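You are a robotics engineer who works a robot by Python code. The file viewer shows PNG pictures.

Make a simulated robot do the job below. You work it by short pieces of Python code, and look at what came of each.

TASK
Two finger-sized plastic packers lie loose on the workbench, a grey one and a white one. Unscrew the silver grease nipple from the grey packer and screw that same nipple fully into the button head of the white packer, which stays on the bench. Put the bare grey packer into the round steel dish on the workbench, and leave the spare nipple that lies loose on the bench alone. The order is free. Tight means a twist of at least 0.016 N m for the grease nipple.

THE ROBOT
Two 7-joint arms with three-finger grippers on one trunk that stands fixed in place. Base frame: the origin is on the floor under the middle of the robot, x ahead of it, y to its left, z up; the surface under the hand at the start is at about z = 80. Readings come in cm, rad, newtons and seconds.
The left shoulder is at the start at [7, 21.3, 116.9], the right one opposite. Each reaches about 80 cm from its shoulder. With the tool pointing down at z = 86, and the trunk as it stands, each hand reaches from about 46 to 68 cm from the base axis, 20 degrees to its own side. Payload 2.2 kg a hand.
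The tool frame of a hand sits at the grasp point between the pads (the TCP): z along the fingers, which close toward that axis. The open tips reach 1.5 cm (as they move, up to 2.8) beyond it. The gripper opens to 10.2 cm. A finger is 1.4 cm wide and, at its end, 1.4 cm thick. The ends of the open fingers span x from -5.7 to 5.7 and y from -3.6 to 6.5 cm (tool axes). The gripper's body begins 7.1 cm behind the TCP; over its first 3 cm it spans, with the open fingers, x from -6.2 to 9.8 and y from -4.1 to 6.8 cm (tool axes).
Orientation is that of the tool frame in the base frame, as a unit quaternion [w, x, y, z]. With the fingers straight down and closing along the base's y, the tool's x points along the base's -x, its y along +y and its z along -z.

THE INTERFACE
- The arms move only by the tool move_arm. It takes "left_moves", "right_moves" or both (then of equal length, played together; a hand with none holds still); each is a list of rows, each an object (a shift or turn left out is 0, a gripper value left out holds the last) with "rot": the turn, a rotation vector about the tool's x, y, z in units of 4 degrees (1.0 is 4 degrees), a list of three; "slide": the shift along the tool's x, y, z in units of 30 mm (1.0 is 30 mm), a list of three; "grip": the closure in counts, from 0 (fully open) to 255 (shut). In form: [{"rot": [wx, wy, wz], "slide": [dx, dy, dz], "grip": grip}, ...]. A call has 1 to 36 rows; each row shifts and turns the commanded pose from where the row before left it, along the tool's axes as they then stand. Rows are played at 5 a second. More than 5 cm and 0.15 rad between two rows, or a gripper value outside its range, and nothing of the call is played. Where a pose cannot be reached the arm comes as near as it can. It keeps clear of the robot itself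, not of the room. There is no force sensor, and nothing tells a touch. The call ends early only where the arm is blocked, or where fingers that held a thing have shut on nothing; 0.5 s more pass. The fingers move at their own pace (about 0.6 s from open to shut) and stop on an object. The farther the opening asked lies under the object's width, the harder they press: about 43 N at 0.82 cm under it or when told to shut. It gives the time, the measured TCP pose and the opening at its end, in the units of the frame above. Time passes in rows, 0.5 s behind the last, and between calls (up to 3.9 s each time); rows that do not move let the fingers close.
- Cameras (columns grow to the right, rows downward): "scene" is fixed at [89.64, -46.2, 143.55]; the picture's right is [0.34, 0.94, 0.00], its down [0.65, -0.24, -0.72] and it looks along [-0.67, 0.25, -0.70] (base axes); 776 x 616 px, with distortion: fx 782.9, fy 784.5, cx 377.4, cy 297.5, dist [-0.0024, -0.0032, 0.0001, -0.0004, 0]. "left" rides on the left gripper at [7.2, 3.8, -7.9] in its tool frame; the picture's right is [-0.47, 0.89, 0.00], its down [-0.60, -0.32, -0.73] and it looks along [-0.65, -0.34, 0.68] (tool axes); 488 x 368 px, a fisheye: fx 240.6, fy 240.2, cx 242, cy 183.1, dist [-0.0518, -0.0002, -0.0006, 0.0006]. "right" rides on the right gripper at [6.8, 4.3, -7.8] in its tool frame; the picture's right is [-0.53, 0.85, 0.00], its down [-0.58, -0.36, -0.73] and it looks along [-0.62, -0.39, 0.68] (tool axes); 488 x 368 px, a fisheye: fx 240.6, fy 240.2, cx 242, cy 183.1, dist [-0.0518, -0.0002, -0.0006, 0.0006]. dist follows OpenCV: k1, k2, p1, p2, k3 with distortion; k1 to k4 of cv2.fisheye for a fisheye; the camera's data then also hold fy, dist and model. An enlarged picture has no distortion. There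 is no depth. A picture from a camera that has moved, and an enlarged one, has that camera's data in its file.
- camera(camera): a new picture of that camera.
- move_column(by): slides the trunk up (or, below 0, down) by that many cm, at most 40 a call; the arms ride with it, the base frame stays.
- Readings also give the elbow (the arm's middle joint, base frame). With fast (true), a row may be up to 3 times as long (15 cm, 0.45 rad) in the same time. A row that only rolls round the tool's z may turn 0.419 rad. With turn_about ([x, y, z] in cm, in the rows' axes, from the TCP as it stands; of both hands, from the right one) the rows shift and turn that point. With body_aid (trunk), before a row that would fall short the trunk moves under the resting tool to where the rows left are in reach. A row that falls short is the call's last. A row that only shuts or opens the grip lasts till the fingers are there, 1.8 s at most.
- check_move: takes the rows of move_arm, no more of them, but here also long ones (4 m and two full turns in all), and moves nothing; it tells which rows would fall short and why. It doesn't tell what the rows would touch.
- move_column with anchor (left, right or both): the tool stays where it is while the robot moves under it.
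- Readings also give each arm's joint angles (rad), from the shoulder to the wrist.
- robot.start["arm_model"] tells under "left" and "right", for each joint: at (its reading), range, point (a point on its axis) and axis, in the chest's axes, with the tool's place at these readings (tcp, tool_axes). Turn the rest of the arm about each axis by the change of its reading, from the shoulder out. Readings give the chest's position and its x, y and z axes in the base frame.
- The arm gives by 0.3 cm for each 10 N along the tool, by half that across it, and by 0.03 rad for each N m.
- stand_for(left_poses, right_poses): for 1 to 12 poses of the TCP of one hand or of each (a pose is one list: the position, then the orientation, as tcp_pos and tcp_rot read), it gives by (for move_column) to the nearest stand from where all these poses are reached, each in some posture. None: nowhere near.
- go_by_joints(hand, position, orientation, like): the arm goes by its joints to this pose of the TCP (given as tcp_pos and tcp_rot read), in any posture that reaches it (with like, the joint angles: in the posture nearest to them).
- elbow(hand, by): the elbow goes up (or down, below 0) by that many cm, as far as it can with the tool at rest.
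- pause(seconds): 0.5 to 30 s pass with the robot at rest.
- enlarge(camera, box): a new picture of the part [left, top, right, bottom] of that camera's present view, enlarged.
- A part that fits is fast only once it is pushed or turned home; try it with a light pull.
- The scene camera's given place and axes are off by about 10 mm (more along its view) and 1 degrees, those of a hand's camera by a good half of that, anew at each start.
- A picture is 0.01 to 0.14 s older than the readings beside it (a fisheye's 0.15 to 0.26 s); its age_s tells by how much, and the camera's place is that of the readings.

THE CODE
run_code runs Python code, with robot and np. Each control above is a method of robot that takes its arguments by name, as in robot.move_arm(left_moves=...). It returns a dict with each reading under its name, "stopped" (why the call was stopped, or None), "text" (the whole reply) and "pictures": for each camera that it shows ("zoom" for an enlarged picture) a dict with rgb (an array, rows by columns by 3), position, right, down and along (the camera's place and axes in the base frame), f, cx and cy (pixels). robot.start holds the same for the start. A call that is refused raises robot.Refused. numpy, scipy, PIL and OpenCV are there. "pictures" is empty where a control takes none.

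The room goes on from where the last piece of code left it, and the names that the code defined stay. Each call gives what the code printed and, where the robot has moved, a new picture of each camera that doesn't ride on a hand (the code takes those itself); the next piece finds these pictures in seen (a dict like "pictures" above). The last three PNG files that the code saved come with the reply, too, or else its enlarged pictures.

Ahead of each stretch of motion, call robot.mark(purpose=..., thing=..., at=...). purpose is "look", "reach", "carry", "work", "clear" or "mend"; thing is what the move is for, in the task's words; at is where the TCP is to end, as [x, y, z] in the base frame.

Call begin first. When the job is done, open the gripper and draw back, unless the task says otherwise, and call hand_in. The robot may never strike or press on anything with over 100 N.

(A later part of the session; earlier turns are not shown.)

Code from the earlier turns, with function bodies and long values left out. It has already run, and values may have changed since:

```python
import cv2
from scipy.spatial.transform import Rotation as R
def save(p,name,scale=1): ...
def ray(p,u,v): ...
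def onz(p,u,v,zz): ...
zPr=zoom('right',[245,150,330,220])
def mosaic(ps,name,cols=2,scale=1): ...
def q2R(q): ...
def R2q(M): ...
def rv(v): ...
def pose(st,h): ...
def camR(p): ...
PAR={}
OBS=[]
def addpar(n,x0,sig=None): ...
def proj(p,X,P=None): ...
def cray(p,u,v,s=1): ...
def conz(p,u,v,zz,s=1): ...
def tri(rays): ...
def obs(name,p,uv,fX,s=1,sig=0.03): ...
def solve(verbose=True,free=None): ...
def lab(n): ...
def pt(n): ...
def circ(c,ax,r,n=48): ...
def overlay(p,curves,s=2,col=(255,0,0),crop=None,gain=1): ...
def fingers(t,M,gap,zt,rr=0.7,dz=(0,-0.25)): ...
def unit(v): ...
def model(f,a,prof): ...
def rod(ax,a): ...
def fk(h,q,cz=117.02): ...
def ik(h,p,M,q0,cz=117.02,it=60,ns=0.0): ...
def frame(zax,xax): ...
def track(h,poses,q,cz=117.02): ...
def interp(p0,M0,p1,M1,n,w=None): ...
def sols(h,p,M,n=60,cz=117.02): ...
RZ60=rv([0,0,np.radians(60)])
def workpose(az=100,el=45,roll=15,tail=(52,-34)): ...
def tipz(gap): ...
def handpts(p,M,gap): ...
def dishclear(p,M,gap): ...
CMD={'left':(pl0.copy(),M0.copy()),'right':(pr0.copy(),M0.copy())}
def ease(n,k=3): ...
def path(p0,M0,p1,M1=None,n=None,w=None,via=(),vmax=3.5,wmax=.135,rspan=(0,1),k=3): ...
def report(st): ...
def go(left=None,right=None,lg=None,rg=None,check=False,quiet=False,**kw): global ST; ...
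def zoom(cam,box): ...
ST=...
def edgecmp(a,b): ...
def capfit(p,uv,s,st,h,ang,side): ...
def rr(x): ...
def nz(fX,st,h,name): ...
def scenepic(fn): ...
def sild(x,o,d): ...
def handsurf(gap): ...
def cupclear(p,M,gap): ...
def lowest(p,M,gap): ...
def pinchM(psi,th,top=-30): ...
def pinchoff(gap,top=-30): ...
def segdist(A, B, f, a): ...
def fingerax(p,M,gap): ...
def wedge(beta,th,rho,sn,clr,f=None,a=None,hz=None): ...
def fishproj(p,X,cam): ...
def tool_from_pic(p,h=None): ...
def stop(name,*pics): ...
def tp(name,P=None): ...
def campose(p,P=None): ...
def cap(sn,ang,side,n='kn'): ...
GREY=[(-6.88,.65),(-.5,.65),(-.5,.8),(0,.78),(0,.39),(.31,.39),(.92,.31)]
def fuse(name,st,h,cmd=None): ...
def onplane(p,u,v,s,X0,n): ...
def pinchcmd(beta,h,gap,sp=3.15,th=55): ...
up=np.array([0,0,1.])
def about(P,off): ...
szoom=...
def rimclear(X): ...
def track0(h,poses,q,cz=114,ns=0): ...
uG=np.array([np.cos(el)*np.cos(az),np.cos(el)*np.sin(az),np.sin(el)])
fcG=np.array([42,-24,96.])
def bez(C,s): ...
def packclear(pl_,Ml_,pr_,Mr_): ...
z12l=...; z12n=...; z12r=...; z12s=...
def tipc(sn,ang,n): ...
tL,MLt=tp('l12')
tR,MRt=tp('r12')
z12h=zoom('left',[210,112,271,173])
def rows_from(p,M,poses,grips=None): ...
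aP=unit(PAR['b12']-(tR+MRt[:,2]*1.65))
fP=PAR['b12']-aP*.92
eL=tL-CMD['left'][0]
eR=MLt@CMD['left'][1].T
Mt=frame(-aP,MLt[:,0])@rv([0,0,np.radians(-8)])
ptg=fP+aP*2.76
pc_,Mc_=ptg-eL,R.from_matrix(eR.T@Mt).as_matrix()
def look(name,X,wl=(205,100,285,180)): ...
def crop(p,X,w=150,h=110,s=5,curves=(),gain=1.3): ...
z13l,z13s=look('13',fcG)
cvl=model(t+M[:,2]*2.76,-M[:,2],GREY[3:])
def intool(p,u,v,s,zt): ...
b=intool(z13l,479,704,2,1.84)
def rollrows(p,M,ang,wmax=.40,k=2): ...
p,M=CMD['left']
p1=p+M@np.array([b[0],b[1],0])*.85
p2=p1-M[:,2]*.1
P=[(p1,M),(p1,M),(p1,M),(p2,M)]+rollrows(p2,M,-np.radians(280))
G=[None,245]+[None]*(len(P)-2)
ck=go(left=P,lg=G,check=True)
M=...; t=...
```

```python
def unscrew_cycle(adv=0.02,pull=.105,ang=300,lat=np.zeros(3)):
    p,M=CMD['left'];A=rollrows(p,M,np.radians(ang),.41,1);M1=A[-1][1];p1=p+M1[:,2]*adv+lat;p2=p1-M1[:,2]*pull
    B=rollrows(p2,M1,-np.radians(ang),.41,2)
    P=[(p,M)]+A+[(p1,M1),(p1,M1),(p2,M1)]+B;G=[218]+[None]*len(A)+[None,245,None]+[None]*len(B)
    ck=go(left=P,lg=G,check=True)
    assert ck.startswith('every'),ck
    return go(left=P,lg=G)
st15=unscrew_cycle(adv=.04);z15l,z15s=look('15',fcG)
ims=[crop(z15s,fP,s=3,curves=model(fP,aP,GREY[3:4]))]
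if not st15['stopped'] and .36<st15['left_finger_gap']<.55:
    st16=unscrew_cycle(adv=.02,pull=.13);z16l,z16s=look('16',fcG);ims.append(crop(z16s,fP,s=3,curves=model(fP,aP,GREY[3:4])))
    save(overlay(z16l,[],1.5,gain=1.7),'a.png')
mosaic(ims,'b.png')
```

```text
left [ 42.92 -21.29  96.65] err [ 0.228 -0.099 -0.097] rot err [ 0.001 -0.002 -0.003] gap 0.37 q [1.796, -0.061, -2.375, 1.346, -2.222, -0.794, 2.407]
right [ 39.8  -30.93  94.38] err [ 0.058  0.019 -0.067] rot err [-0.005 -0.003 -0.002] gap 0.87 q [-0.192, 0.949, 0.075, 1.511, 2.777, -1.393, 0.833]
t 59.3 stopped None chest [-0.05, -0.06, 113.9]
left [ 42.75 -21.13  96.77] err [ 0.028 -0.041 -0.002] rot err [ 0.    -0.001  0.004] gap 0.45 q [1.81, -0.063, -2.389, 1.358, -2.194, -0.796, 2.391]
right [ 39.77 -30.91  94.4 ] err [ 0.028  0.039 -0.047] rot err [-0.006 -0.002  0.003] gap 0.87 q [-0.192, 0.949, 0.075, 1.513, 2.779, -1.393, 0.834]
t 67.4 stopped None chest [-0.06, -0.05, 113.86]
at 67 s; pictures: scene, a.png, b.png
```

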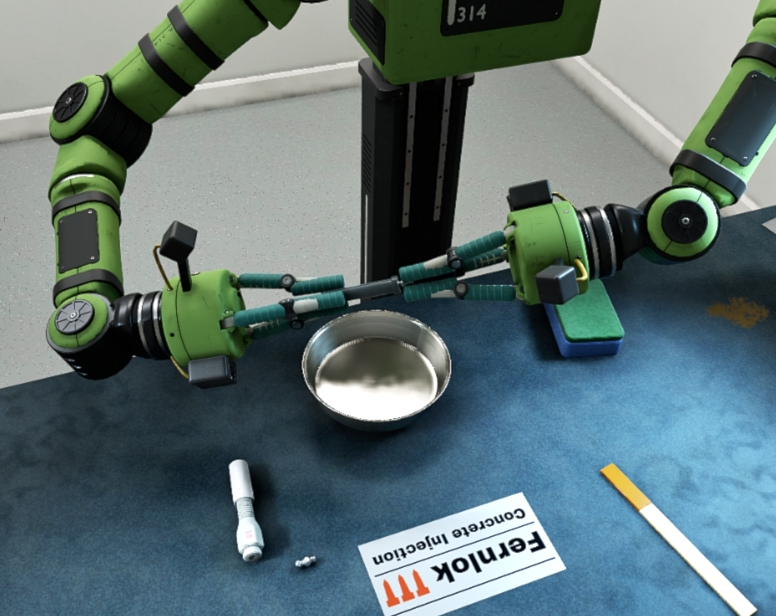

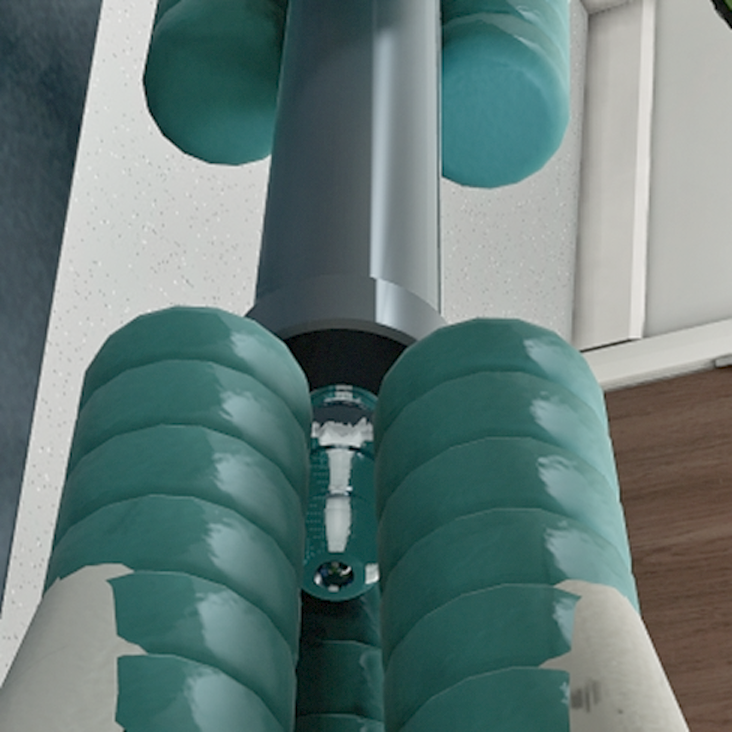

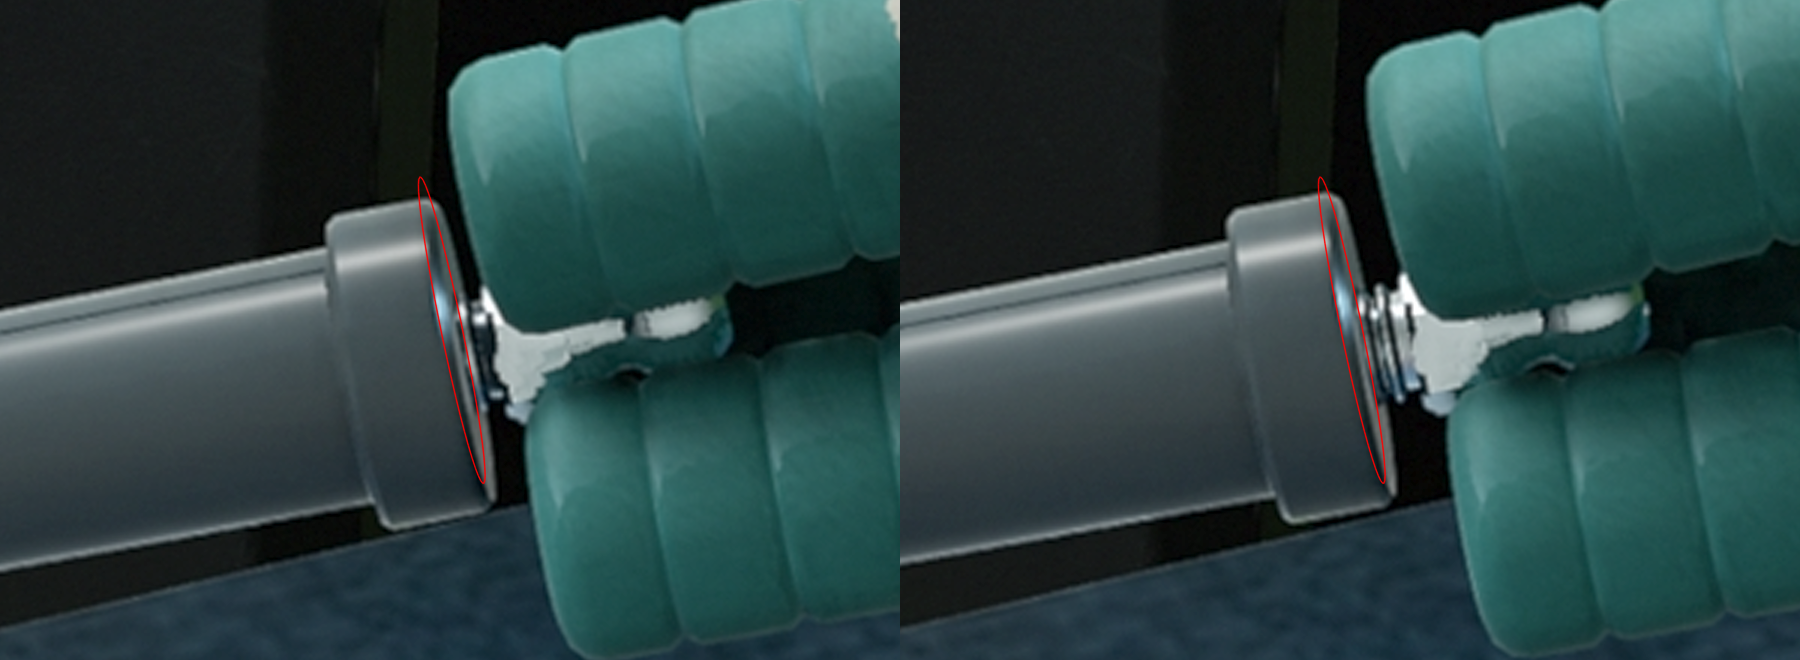

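```python
p,M=CMD['left'];st17=go(left=[(p-M[:,2]*.1,M),(p-M[:,2]*.2,M)]);z17l,z17s=look('17',fcG)
mosaic([crop(z,fP,s=3,curves=model(fP,aP,GREY[3:4])) for z in (z16s,z17s)],'b.png')
```

```text
left [ 42.76 -21.1   96.76] err [-0.017 -0.198 -0.059] rot err [ 0.    -0.001  0.001] gap 0.45 q [1.81, -0.063, -2.391, 1.356, -2.194, -0.799, 2.391]
right [ 39.78 -30.88  94.39] err [ 0.038  0.069 -0.057] rot err [-0.004 -0.002 -0.   ] gap 0.87 q [-0.192, 0.949, 0.075, 1.515, 2.777, -1.391, 0.834]
t 68.0 stopped None chest [-0.05, -0.06, 113.86]
at 68 s; pictures: scene, b.png
```

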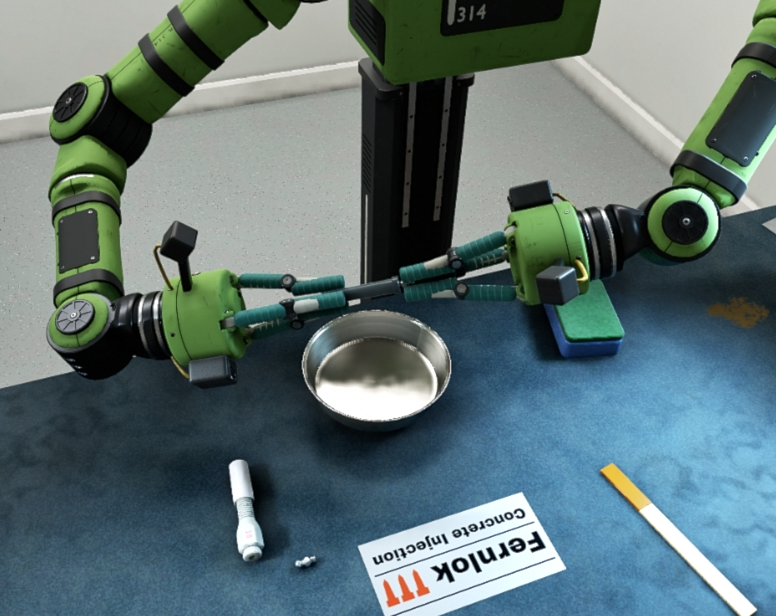

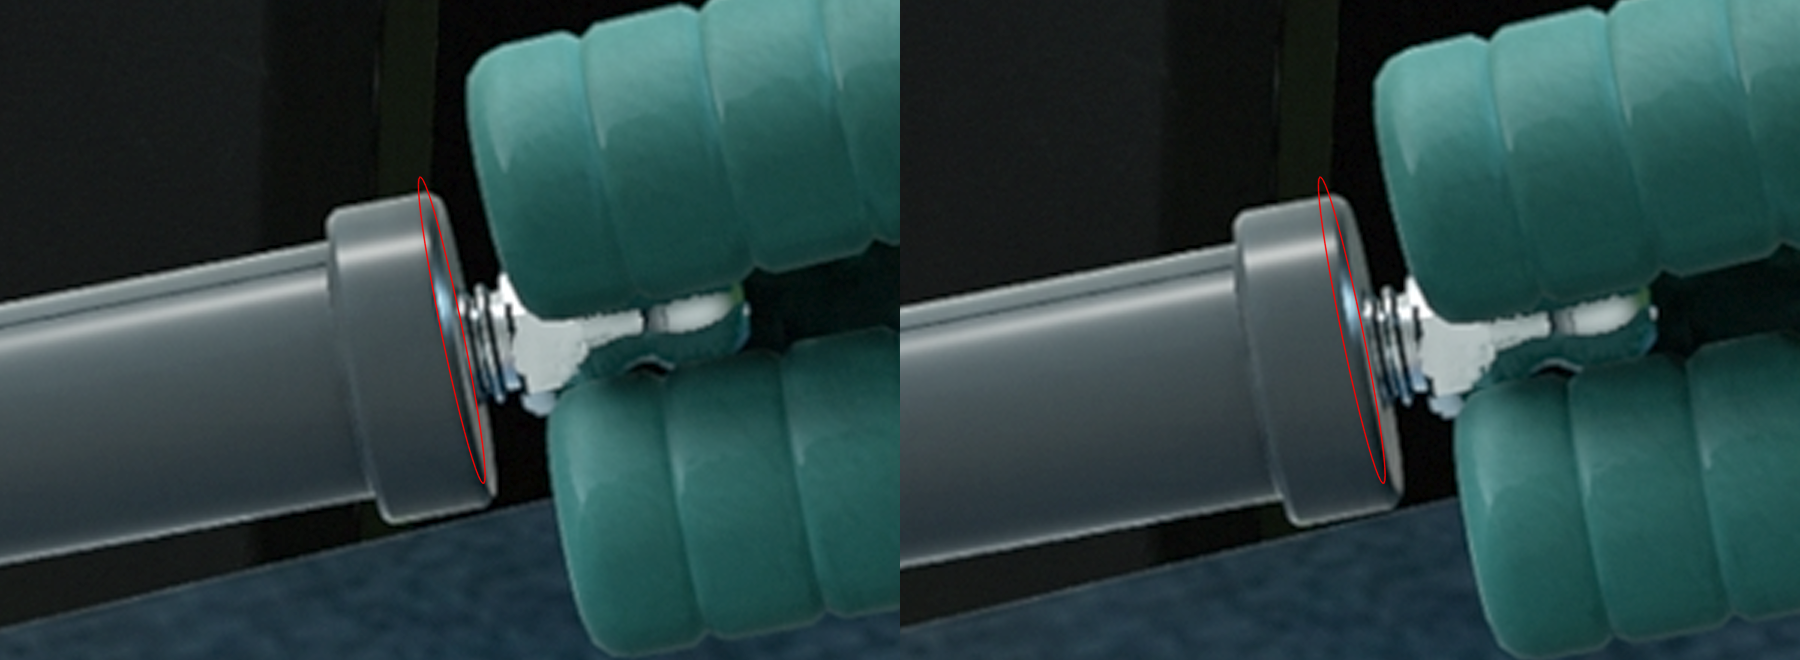

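```python
st18=unscrew_cycle(adv=.25,pull=.3);z18l,z18s=look('18',fcG)
mosaic([crop(z,fP,s=3,curves=model(fP,aP,GREY[3:4])) for z in (z17s,z18s)],'b.png')
```

```text
left [ 42.69 -21.1   96.66] err [-0.101 -0.244 -0.171] rot err [-0.002  0.003 -0.004] gap 0.39 q [1.787, -0.045, -2.36, 1.347, -2.248, -0.791, 2.417]
right [ 39.76 -30.93  94.37] err [ 0.018  0.019 -0.077] rot err [-0.004 -0.004  0.001] gap 0.87 q [-0.19, 0.948, 0.072, 1.511, 2.777, -1.393, 0.831]
t 76.3 stopped None chest [0.1, 0.01, 113.89]
at 76 s; pictures: scene, b.png
```

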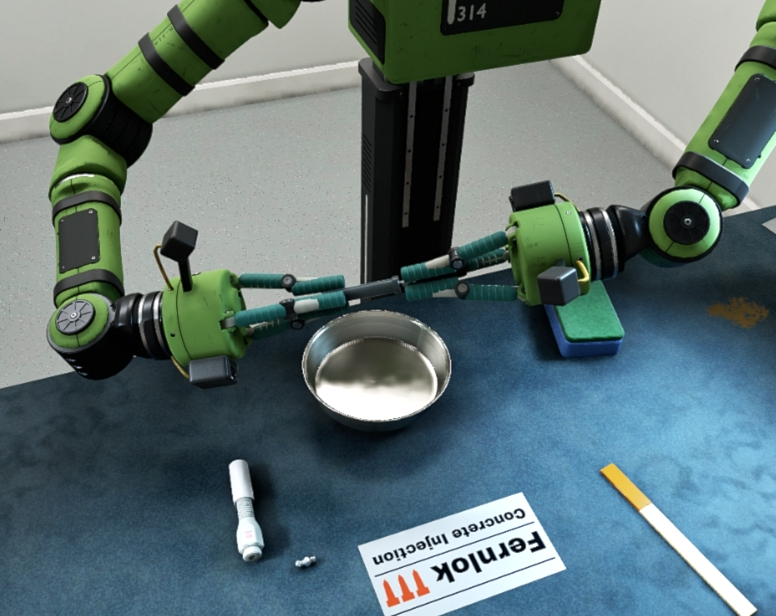

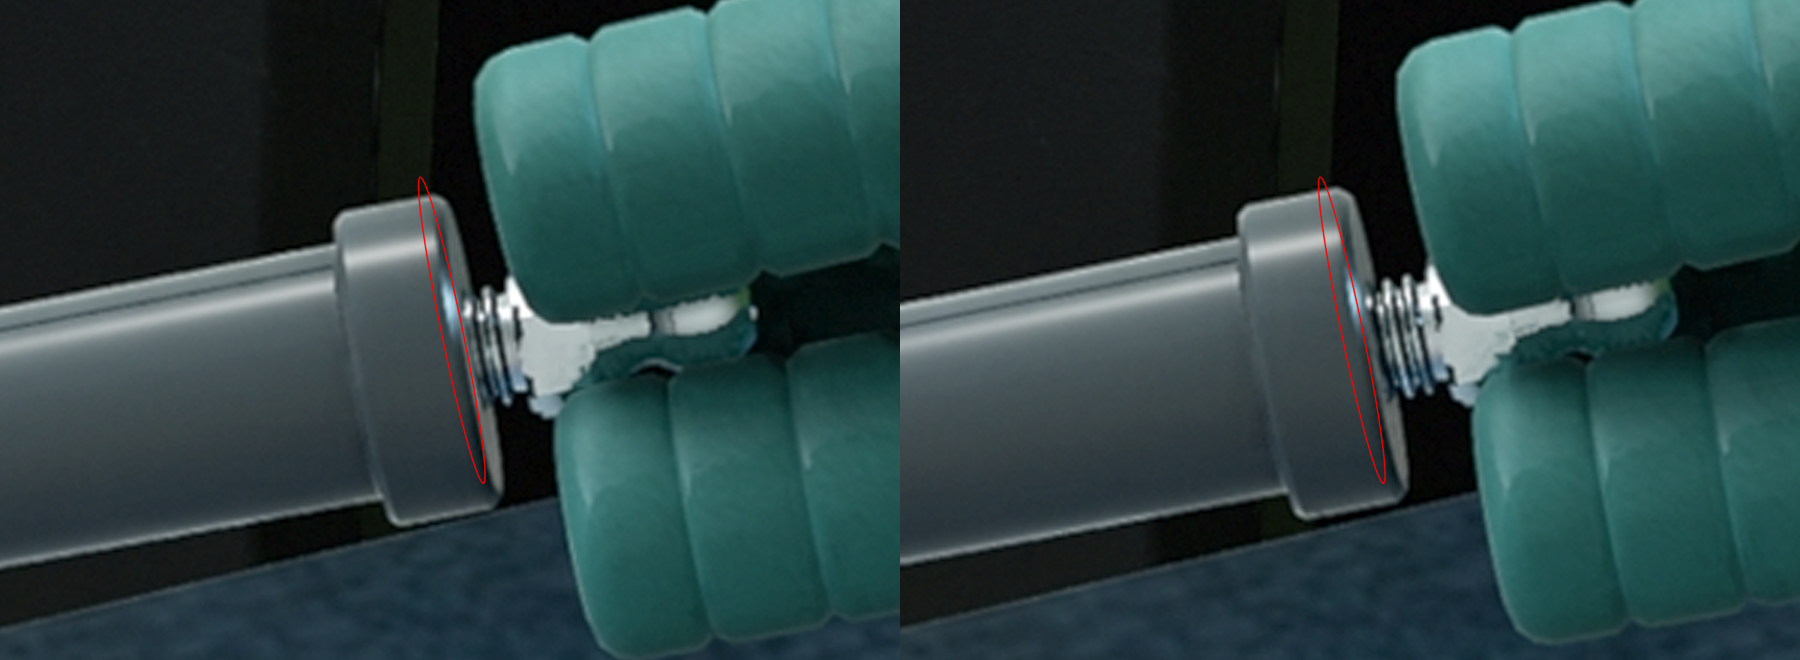

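```python
st19=unscrew_cycle(adv=.28,pull=.3);z19l,z19s=look('19',fcG)
mosaic([crop(z,fP,s=3,curves=model(fP,aP,GREY[3:4])) for z in (z18s,z19s)],'b.png')
```

```text
left [ 42.82 -20.9   96.73] err [ 0.023 -0.063 -0.106] rot err [ 0.     0.002 -0.001] gap 0.46 q [1.792, -0.042, -2.358, 1.354, -2.248, -0.787, 2.423]
right [ 39.73 -30.92  94.39] err [-0.012  0.029 -0.057] rot err [-0.004 -0.005  0.004] gap 0.87 q [-0.192, 0.949, 0.073, 1.515, 2.779, -1.393, 0.833]
t 84.3 stopped None chest [-0.07, -0.12, 113.79]
at 84 s; pictures: scene, b.png
```

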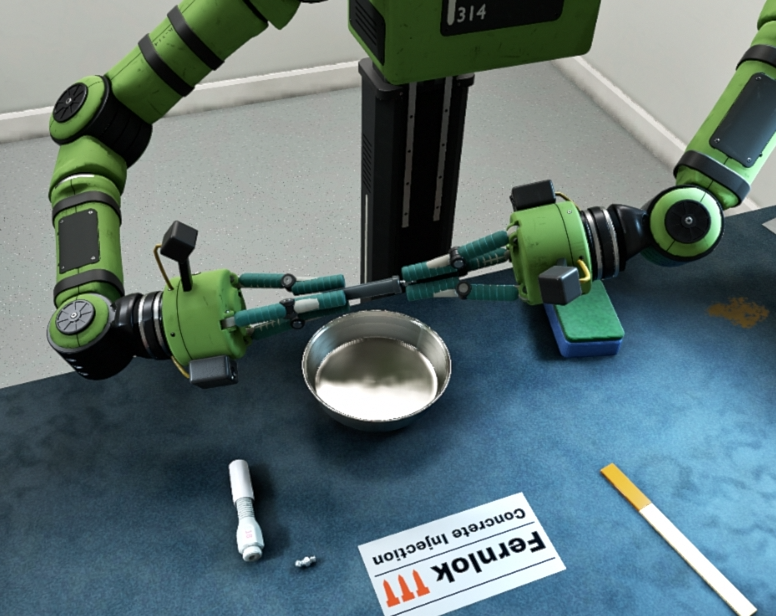

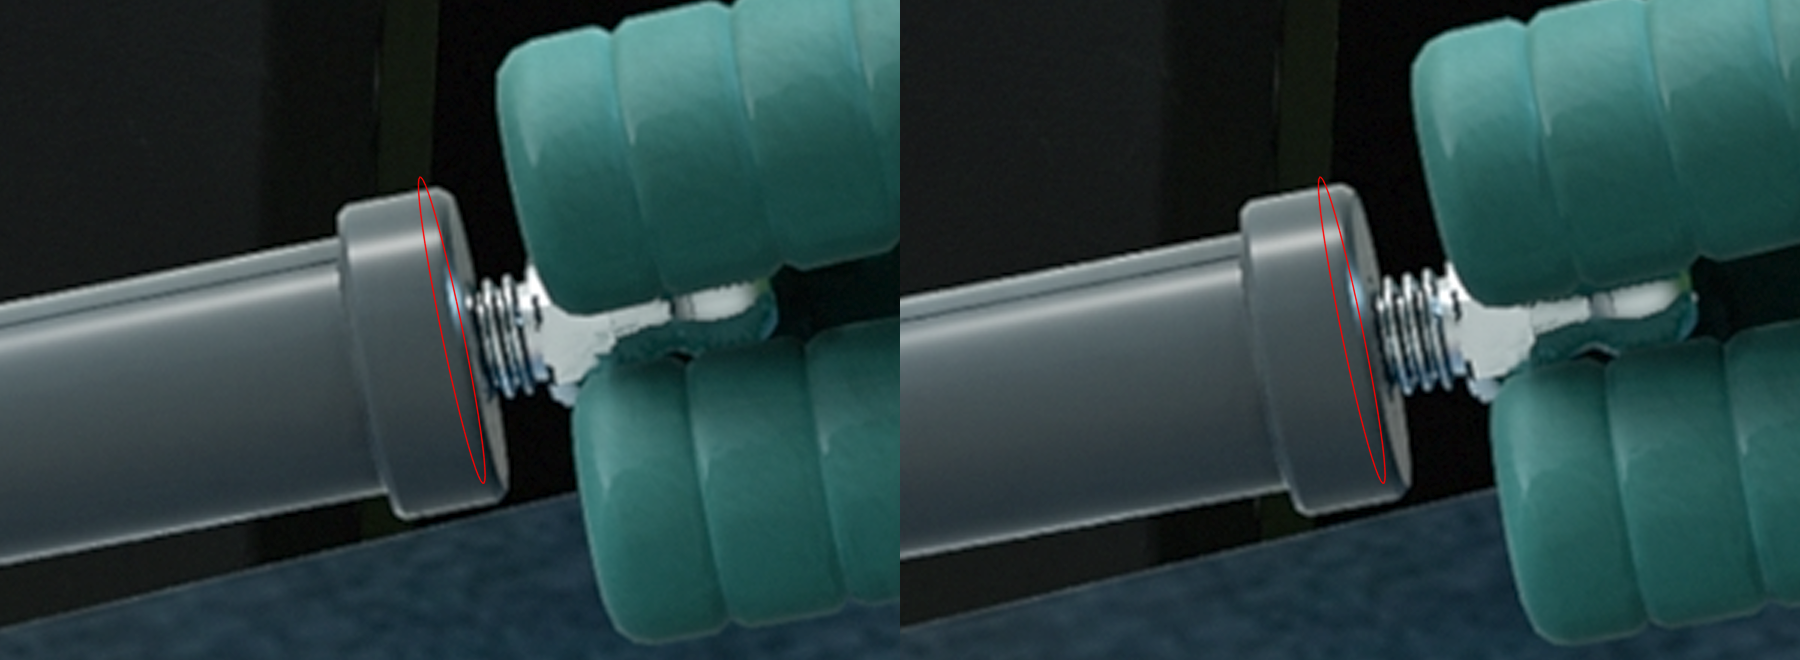

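```python
p,M=CMD['left'];st20=go(left=[(p-M[:,2]*.08,M),(p-M[:,2]*.16,M)]);z20l,z20s=look('20',fcG)
mosaic([crop(z,fP,s=3,curves=model(fP,aP,GREY[3:4])) for z in (z19s,z20s)],'b.png')
```

```text
left [ 42.82 -20.89  96.73] err [-0.02  -0.202 -0.143] rot err [0.001 0.003 0.   ] gap 0.46 q [1.792, -0.042, -2.36, 1.354, -2.248, -0.787, 2.423]
right [ 39.73 -30.91  94.39] err [-0.012  0.039 -0.057] rot err [-0.004 -0.005  0.004] gap 0.87 q [-0.192, 0.949, 0.073, 1.515, 2.779, -1.393, 0.833]
t 84.8 stopped None chest [-0.07, -0.11, 113.79]
at 85 s; pictures: scene, b.png
```

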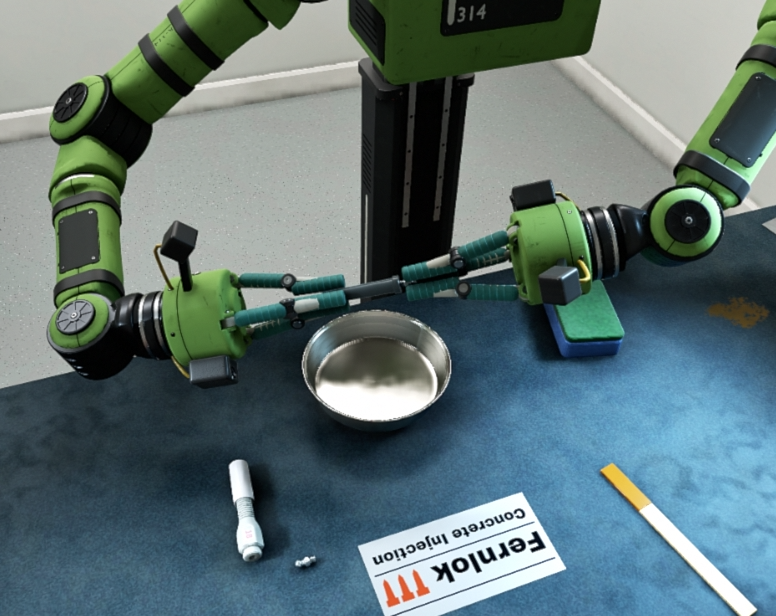

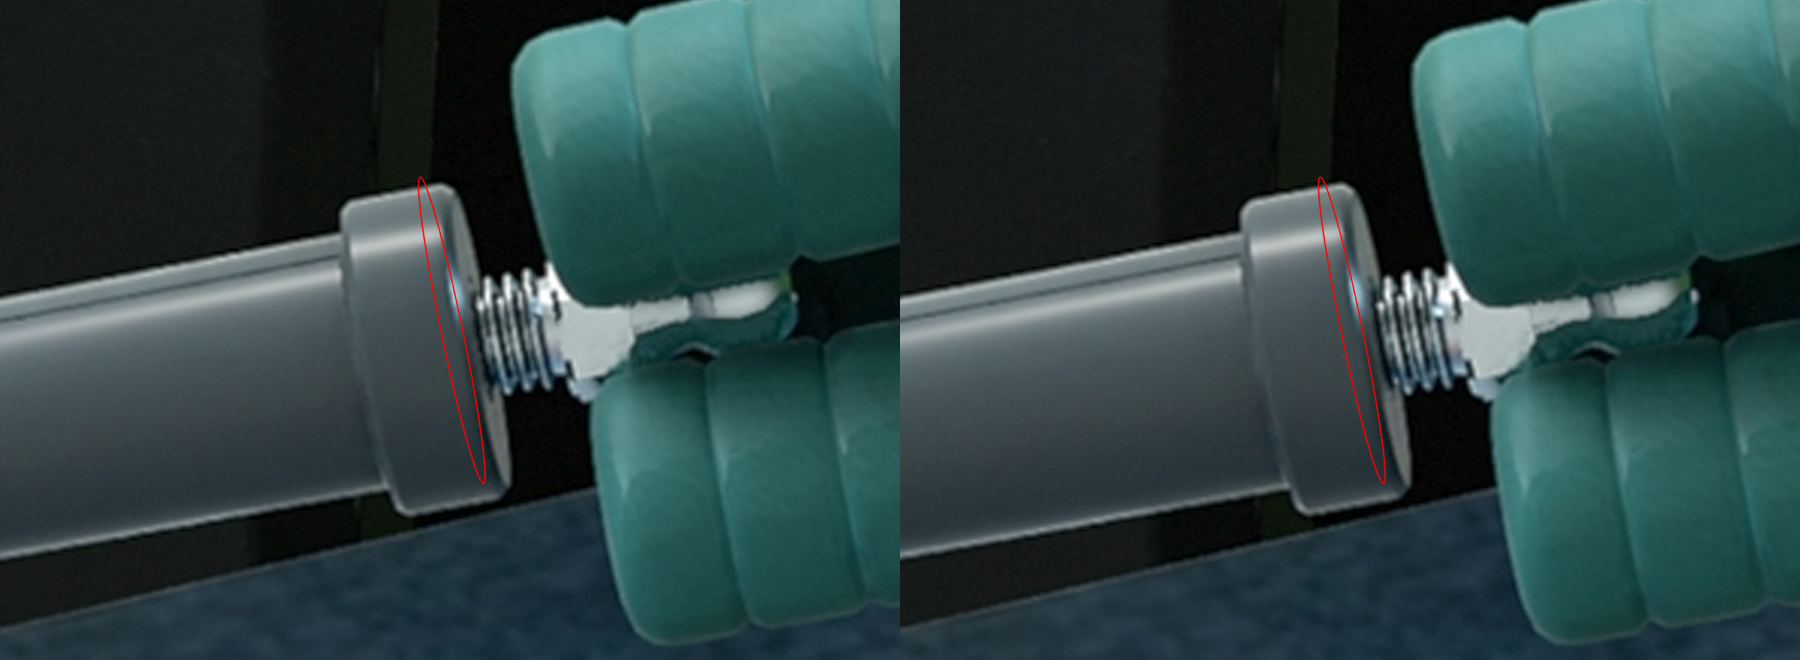

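```python
z20b=szoom(fcG,130)
mosaic([crop(z,fP,s=3,curves=model(fP,aP,GREY[3:4])) for z in (z20s,z20b)],'b.png')
```

```text
at 85 s; pictures: b.png
```

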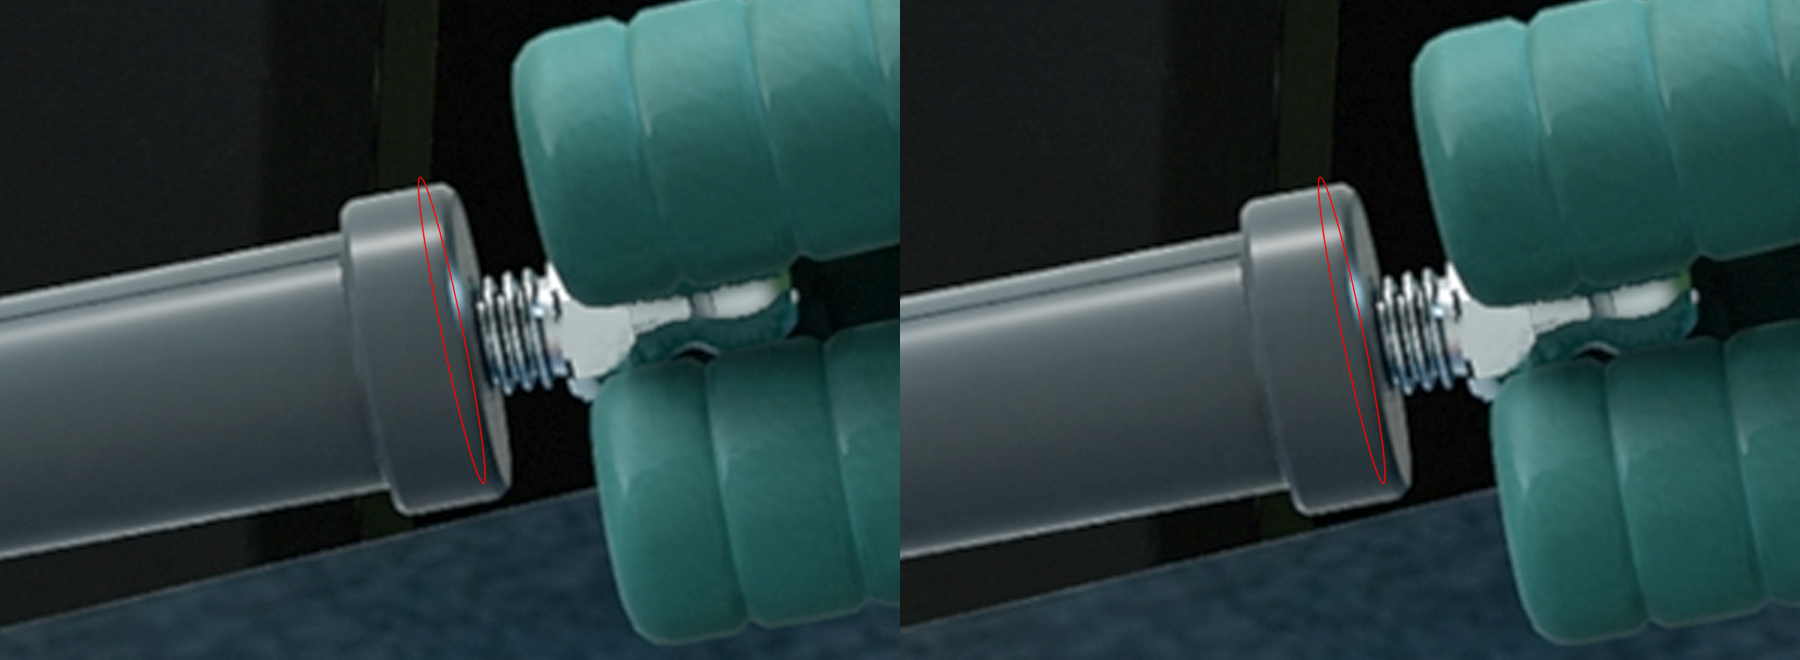

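```python
st=robot.pause(seconds=0.5);report(st);ST=st
z20c=szoom(fcG,130)
mosaic([crop(z,fP,s=3,curves=model(fP,aP,GREY[3:4])) for z in (z20b,z20c)],'b.png')
```

```text
left [ 42.82 -20.85  96.73] err [-0.02  -0.162 -0.143] rot err [ 0.001  0.005 -0.001] gap 0.46 q [1.792, -0.042, -2.36, 1.354, -2.248, -0.787, 2.423]
right [ 39.73 -30.88  94.39] err [-0.012  0.069 -0.057] rot err [-0.004 -0.005  0.004] gap 0.87 q [-0.19, 0.949, 0.073, 1.515, 2.779, -1.391, 0.833]
t 85.3 stopped None chest [-0.07, -0.11, 113.79]
at 85 s; pictures: scene, b.png
```

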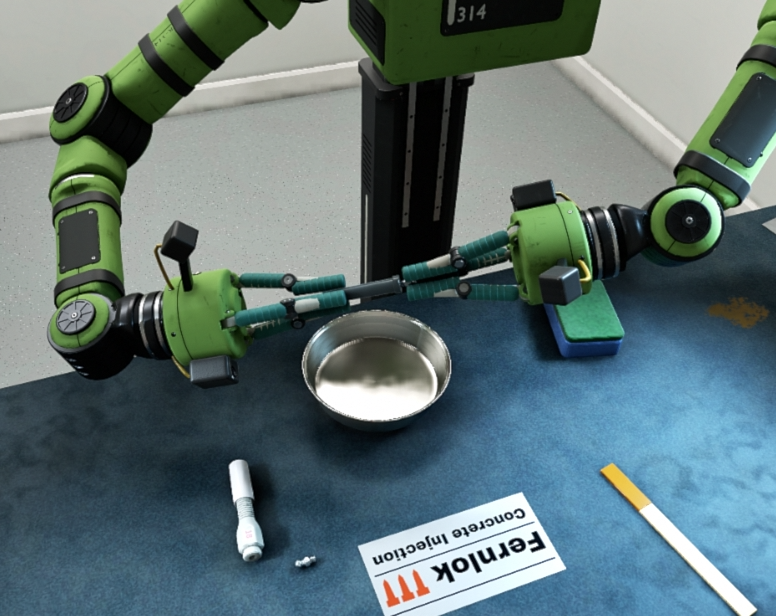

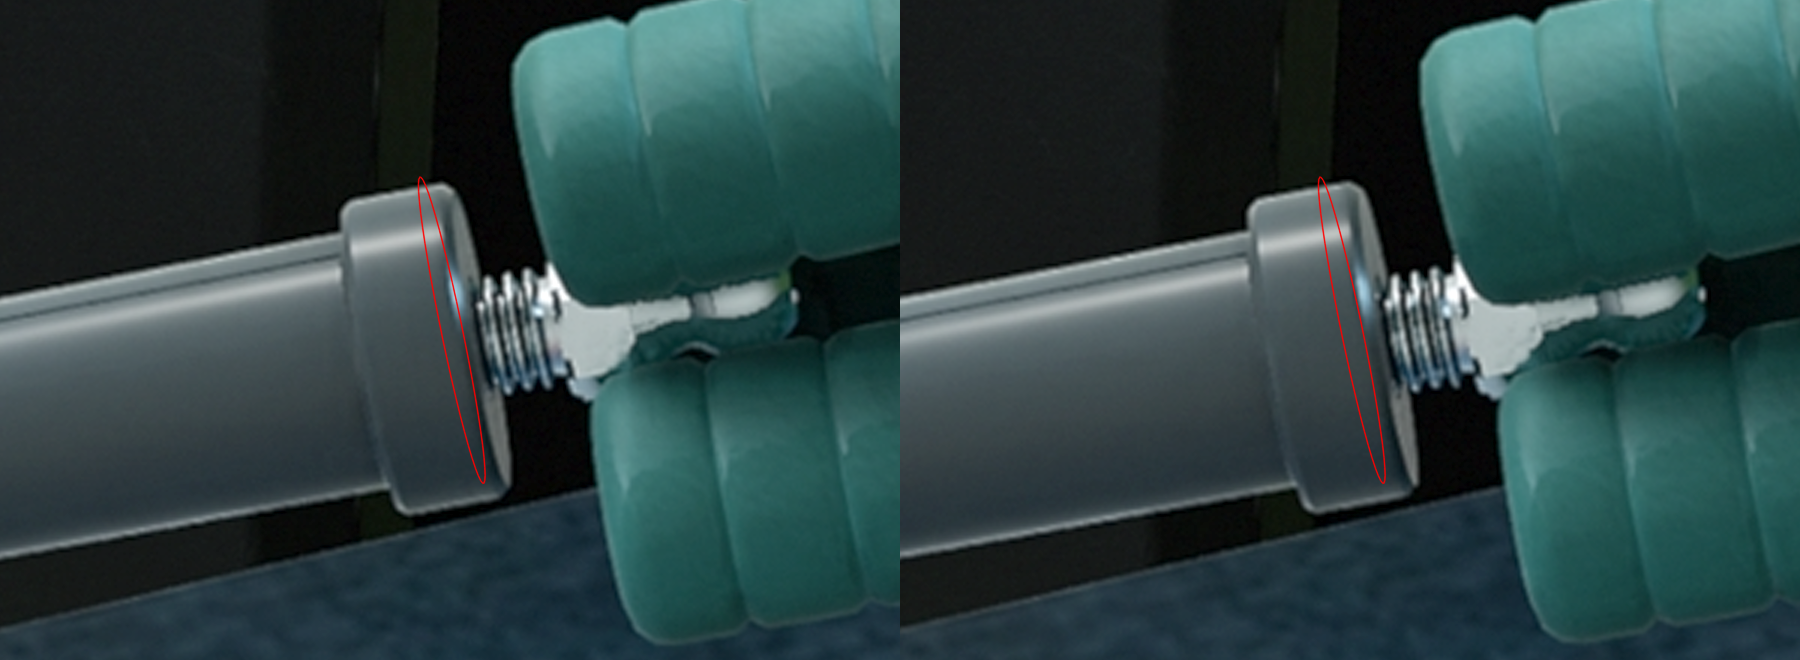

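```python
st21=unscrew_cycle(adv=.43,pull=.4);z21l,z21s=look('21',fcG)
mosaic([crop(z,fP,s=3,curves=model(fP,aP,GREY[3:4])) for z in (z20c,z21s)],'b.png');save(overlay(z21l,[],1.5,gain=1.7),'a.png')
```

```text
left [ 42.87 -20.71  96.78] err [ 0.038  0.006 -0.086] rot err [ 0.004 -0.001 -0.002] gap 0.36 q [1.803, -0.04, -2.368, 1.363, -2.238, -0.791, 2.412]
right [ 39.76 -30.95  94.42] err [ 0.018 -0.001 -0.027] rot err [-0.004 -0.002 -0.   ] gap 0.87 q [-0.194, 0.951, 0.075, 1.513, 2.779, -1.393, 0.833]
t 93.6 stopped None chest [-0.07, -0.12, 113.78]
at 94 s; pictures: scene, b.png, a.png
```

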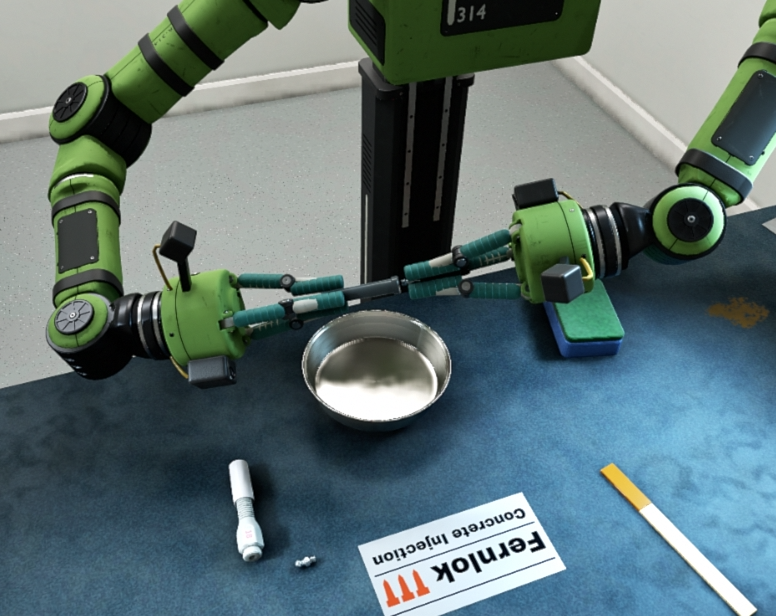

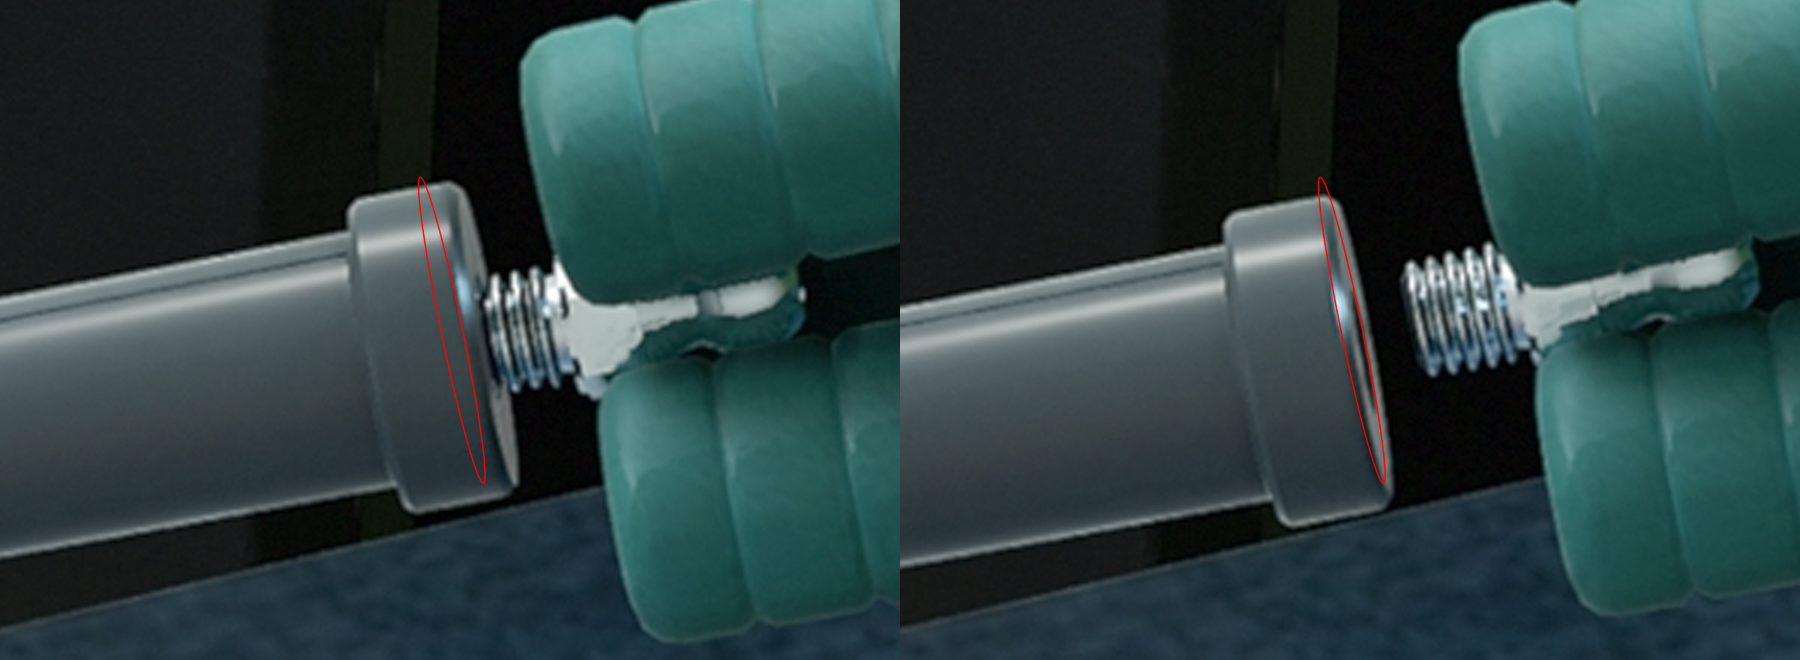

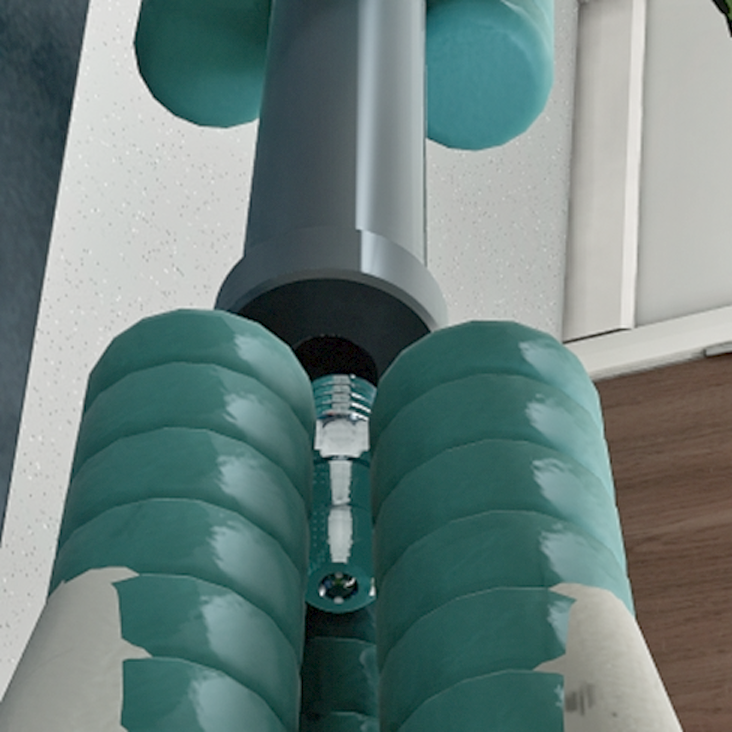

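```python
zb=PAR['zb'][0];DC=PAR['dc'].copy();print(DC,zb)
def workpose2(az=97,el=47,roll=15,tail=(52,-33)):
    face,a,pr,Mr=workpose(az,el,roll,tail);dz=np.array([0,0,zb-80]);return face+dz,a,pr+dz,Mr
faceW,aw,prW,MrW=workpose2()
ql=np.array(ST['left_joint angles']);pw=faceW+aw*(2.65+8.5)
qa=ql.copy();qa[5]=.6;qa[4]=-2.0
Mw=frame(-aw,CMD['left'][1][:,0]);qa,e=ik('left',pw,Mw,qa,113.9,100);print(qa,e)
Mw=Mw@rv([0,0,qa[6]-2.45]);qa,e=ik('left',pw,Mw,np.r_[qa[:6],2.45],113.9,100);print(qa,e)
print('final',ik('left',faceW+aw*3,Mw,qa,113.9,100))
for s in np.linspace(0,1,7):
    t,T,Pj,A=fk('left',ql+(qa-ql)*s,113.9);print((t+T[:,2]*3).round(1),T[:,2].round(2),Pj[3].round(0))
def dishclear2(p,M,gap):
    out={}
    for k,v in handsurf(gap).items():
        X=p+v@M.T;rad=np.linalg.norm(X[:,:2]-DC[:2],axis=1)
        W=np.stack([np.linspace(6.2,7.5,12),np.linspace(DC[2],84.25,12)],1)
        d=np.hypot(rad[:,None]-W[:,0],X[:,2:3]-W[:,1]).min(1);d=np.minimum(d,X[:,2]-np.where(rad<6.3,DC[2],zb))
        out[k]=round(float(d.min()),2)
    return out
for al in (27,30,33):
    h_=unit([uG[0],uG[1],0]);ud=h_*np.cos(np.radians(al))-up*np.sin(np.radians(al))
    Md=frame(ud,up)@rv([0,0,np.radians(30)]);fd=DC+h_*4.0+up*(.78*np.cos(np.radians(al))+.08);pd=fd-Md@np.array([.2,-.05,7.53])
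    print(al,dishclear2(pd,Md,1.05),dishclear2(pd,Md,2.6),track0('right',interp(*CMD['right'],pd,Md,12),np.array(ST['right_joint angles']))[-1])
```

```text
[ 40.047 -24.994  81.164] 80.14074435590263
[ 1.726  0.059 -1.87   1.35  -1.099  0.601  0.927] 1.2145805434945108e-05
[ 1.726  0.059 -1.87   1.35  -1.099  0.601  2.45 ] 8.508089057961549e-06
final (array([ 1.556, -0.156, -1.875,  1.044, -1.104,  0.595,  2.344]), np.float64(1.7827479193262738e-05))
[ 42.  -23.5  96.3] [-0.28 -0.93 -0.24] [ 37.  18. 119.]
[ 47.7 -25.5  97.7] [-0.03 -0.97 -0.23] [ 37.  18. 119.]
[ 52.4 -25.8  97.9] [ 0.16 -0.95 -0.28] [ 37.  19. 118.]
[ 55.4 -24.9  97.1] [ 0.29 -0.88 -0.38] [ 37.  19. 118.]
[ 56.1 -23.5  95.6] [ 0.32 -0.8  -0.51] [ 37.  20. 118.]
[ 54.4 -22.1  94.3] [ 0.25 -0.73 -0.64] [ 37.  20. 118.]
[ 50.5 -20.9  93.8] [ 0.08 -0.68 -0.73] [ 37.  20. 118.]
27 {'fin': 1.73, 'kn': 1.14, 'prox': 1.04, 'body': 3.92, 'box': 4.1, 'cam': 6.9} {'fin': 1.33, 'kn': 0.72, 'prox': 0.65, 'body': 3.92, 'box': 4.1, 'cam': 6.9} (array([-0.148,  1.394, -0.35 ,  1.799,  2.573, -0.841,  1.915]), np.float64(7.172032836943269e-05))
30 {'fin': 1.98, 'kn': 1.53, 'prox': 1.59, 'body': 3.95, 'box': 4.63, 'cam': 7.31} {'fin': 1.59, 'kn': 1.06, 'prox': 1.19, 'body': 3.95, 'box': 4.63, 'cam': 7.31} (array([-0.137,  1.423, -0.347,  1.84 ,  2.511, -0.81 ,  1.995]), np.float64(8.76745027727092e-05))
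33 {'fin': 2.22, 'kn': 1.97, 'prox': 2.14, 'body': 4.1, 'box': 4.82, 'cam': 7.73} {'fin': 1.84, 'kn': 1.45, 'prox': 1.74, 'body': 4.1, 'box': 4.82, 'cam': 7.73} (array([-0.13 ,  1.441, -0.332,  1.879,  2.428, -0.791,  2.094]), np.float64(9.215585610557279e-05))
at 94 s; pictures: none, as the robot has not moved
```

```python
al=28;ud=h_*np.cos(np.radians(al))-up*np.sin(np.radians(al))
Md=frame(ud,up)@rv([0,0,np.radians(30)]);fd=DC+h_*3.8+up*(.78*np.cos(np.radians(al))+.12);pd=fd-Md@np.array([.15,-.03,7.55])
wf=PAR['whole'].copy();wt=conz(zPr,362,276,zb+.9,2);wa=unit(wf-wt);print(wf,wt,wa,np.linalg.norm(wf-wt))
Fw=frame([0,0,-1],[wa[0],wa[1],0]);Mgw=Fw@RZ60.T;pgw=wf-Fw@np.array([3.95,-.6,0]);pgw[2]=zb+2.78
seq=[(pd,Md),(pd+[0,-1,7],Md),(pgw+[0,0,6],Mgw),(pgw,Mgw),(prW,MrW)]
q=np.array(ST['right_joint angles']);pp_=CMD['right'];allP=[]
for s in seq:
    I=interp(*pp_,*s,14);q,e=track0('right',I,q)[-1];allP+=interp(*pp_,*s,7);pp_=s;print(q.round(2),round(e,3),fk('right',q,114)[2][3].round(0))
print(go(right=allP,check=True))
JL=[fk('left',ql+(qa-ql)*s,113.9)[:2] for s in np.r_[0,ease(17,3)]]
dp=CMD['left'][0]-JL[0][0];dM=JL[0][1].T@CMD['left'][1]
JL=[(p+dp,M@dM) for p,M in JL[1:]];pe=faceW+aw*3.1
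print(go(left=JL+[(pe,JL[-1][1])]+rollrows(pe,JL[-1][1],np.radians(300),.41,1),check=True))
```

```text
[ 54.914 -41.634  81.177] [ 45.059 -40.677  81.041] [ 0.995 -0.097  0.014] 9.902418827243764
[-0.16  1.41 -0.34  1.81  2.56 -0.83  1.93] 0.0 [  9. -51. 108.]
[ 0.07  1.68 -0.57  1.91  2.86 -0.82  1.84] 0.002 [  9. -51. 116.]
[ 0.97  0.97 -0.74  1.37  1.18 -1.79  2.41] 0.0 [ 24. -45. 105.]
[ 0.87  0.94 -0.77  1.31  1.14 -1.66  2.38] 0.0 [ 23. -45. 103.]
[ 0.63  0.94 -0.5   1.28  1.86 -1.41  0.51] 0.0 [ 20. -45. 100.]
every row is in reach
every row is in reach
at 94 s; pictures: scene
```

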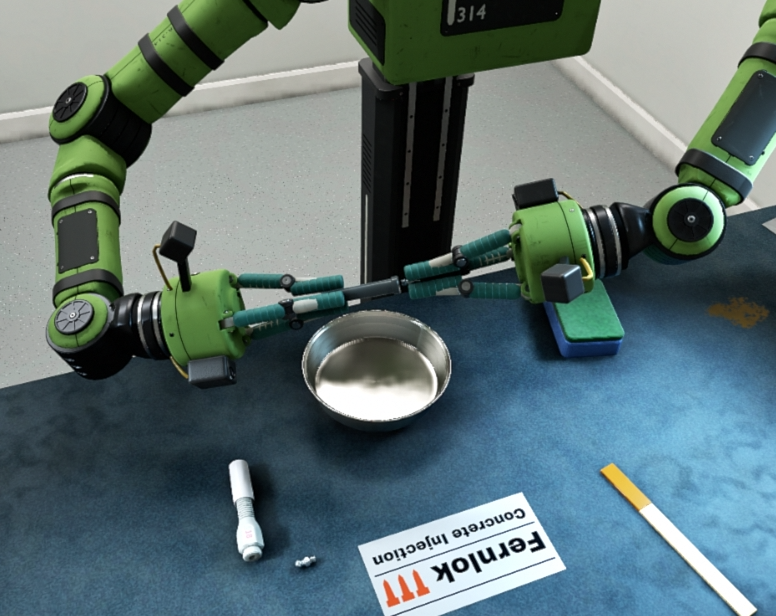

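```python
fo=np.array([.15,-.03,7.55]);c0=CMD['right'][0]+CMD['right'][1]@fo
PR=about(path(c0,CMD['right'][1],fd,Md,via=[c0-uG*3.5,fd+[0,-1,7],fd+[0,0,2.5]],n=21,rspan=(.05,.8)),fo);PR+=[PR[-1]]*2
PL=[CMD['left']]*3+JL;PL+=[PL[-1]]*(len(PR)-len(PL))
print([round(float(np.linalg.norm(a[0]+a[1][:,2]*3.15-b[0]-b[1]@fo)),1) for a,b in zip(PL,PR)])
print([min(dishclear2(p,M,1.05).values()) for p,M in PR])
ck=go(left=PL,right=PR,check=True);print(ck)
if ck.startswith('every') and min(min(dishclear2(p,M,1.05).values()) for p,M in PR)>.8:
    robot.mark(purpose='carry',thing='bare grey packer (into the steel dish)',at=[float(x) for x in pd])
    st22=go(left=PL,right=PR)
    z22s=szoom(DC+[0,0,1],190);z22l=zoom('left',(205,100,285,180));z22r=zoom('right',[165,50,325,210]);stop('r22',z22r);fuse('r22',st22,'right')
    save(overlay(z22s,[],1.5),'a.png');mosaic([edgecmp(z21l,z22l),z22r['rgb']],'b.png',scale=1.5)
```

```text
[0.4, 0.8, 1.2, 1.9, 3.3, 5.6, 8.4, 10.9, 13.1, 14.9, 16.2, 17.1, 17.6, 17.6, 17.2, 16.6, 15.7, 15.2, 14.9, 14.8, 14.9, 14.9, 14.9]
[5.21, 5.08, 5.65, 6.62, 6.72, 6.44, 6.08, 5.66, 5.21, 4.76, 4.33, 3.93, 3.59, 3.32, 3.14, 2.97, 2.33, 1.79, 1.43, 1.25, 1.17, 1.17, 1.17]
every row is in reach
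left [ 50.3  -18.95  95.8 ] err [ 0.011 -0.064 -0.056] rot err [-0.001 -0.009  0.003] gap 0.36 q [1.656, 0.079, -1.777, 1.36, -1.253, 0.658, 2.522]
right [ 39.   -27.83  85.45] err [-0.094 -0.061  0.061] rot err [ 0.005 -0.006  0.003] gap 0.87 q [-0.3, 1.243, -0.049, 1.81, 2.325, -0.956, 2.103]
t 98.4 stopped None chest [-0.01, 0.02, 113.92]
at 98 s; pictures: scene, a.png, b.png
```

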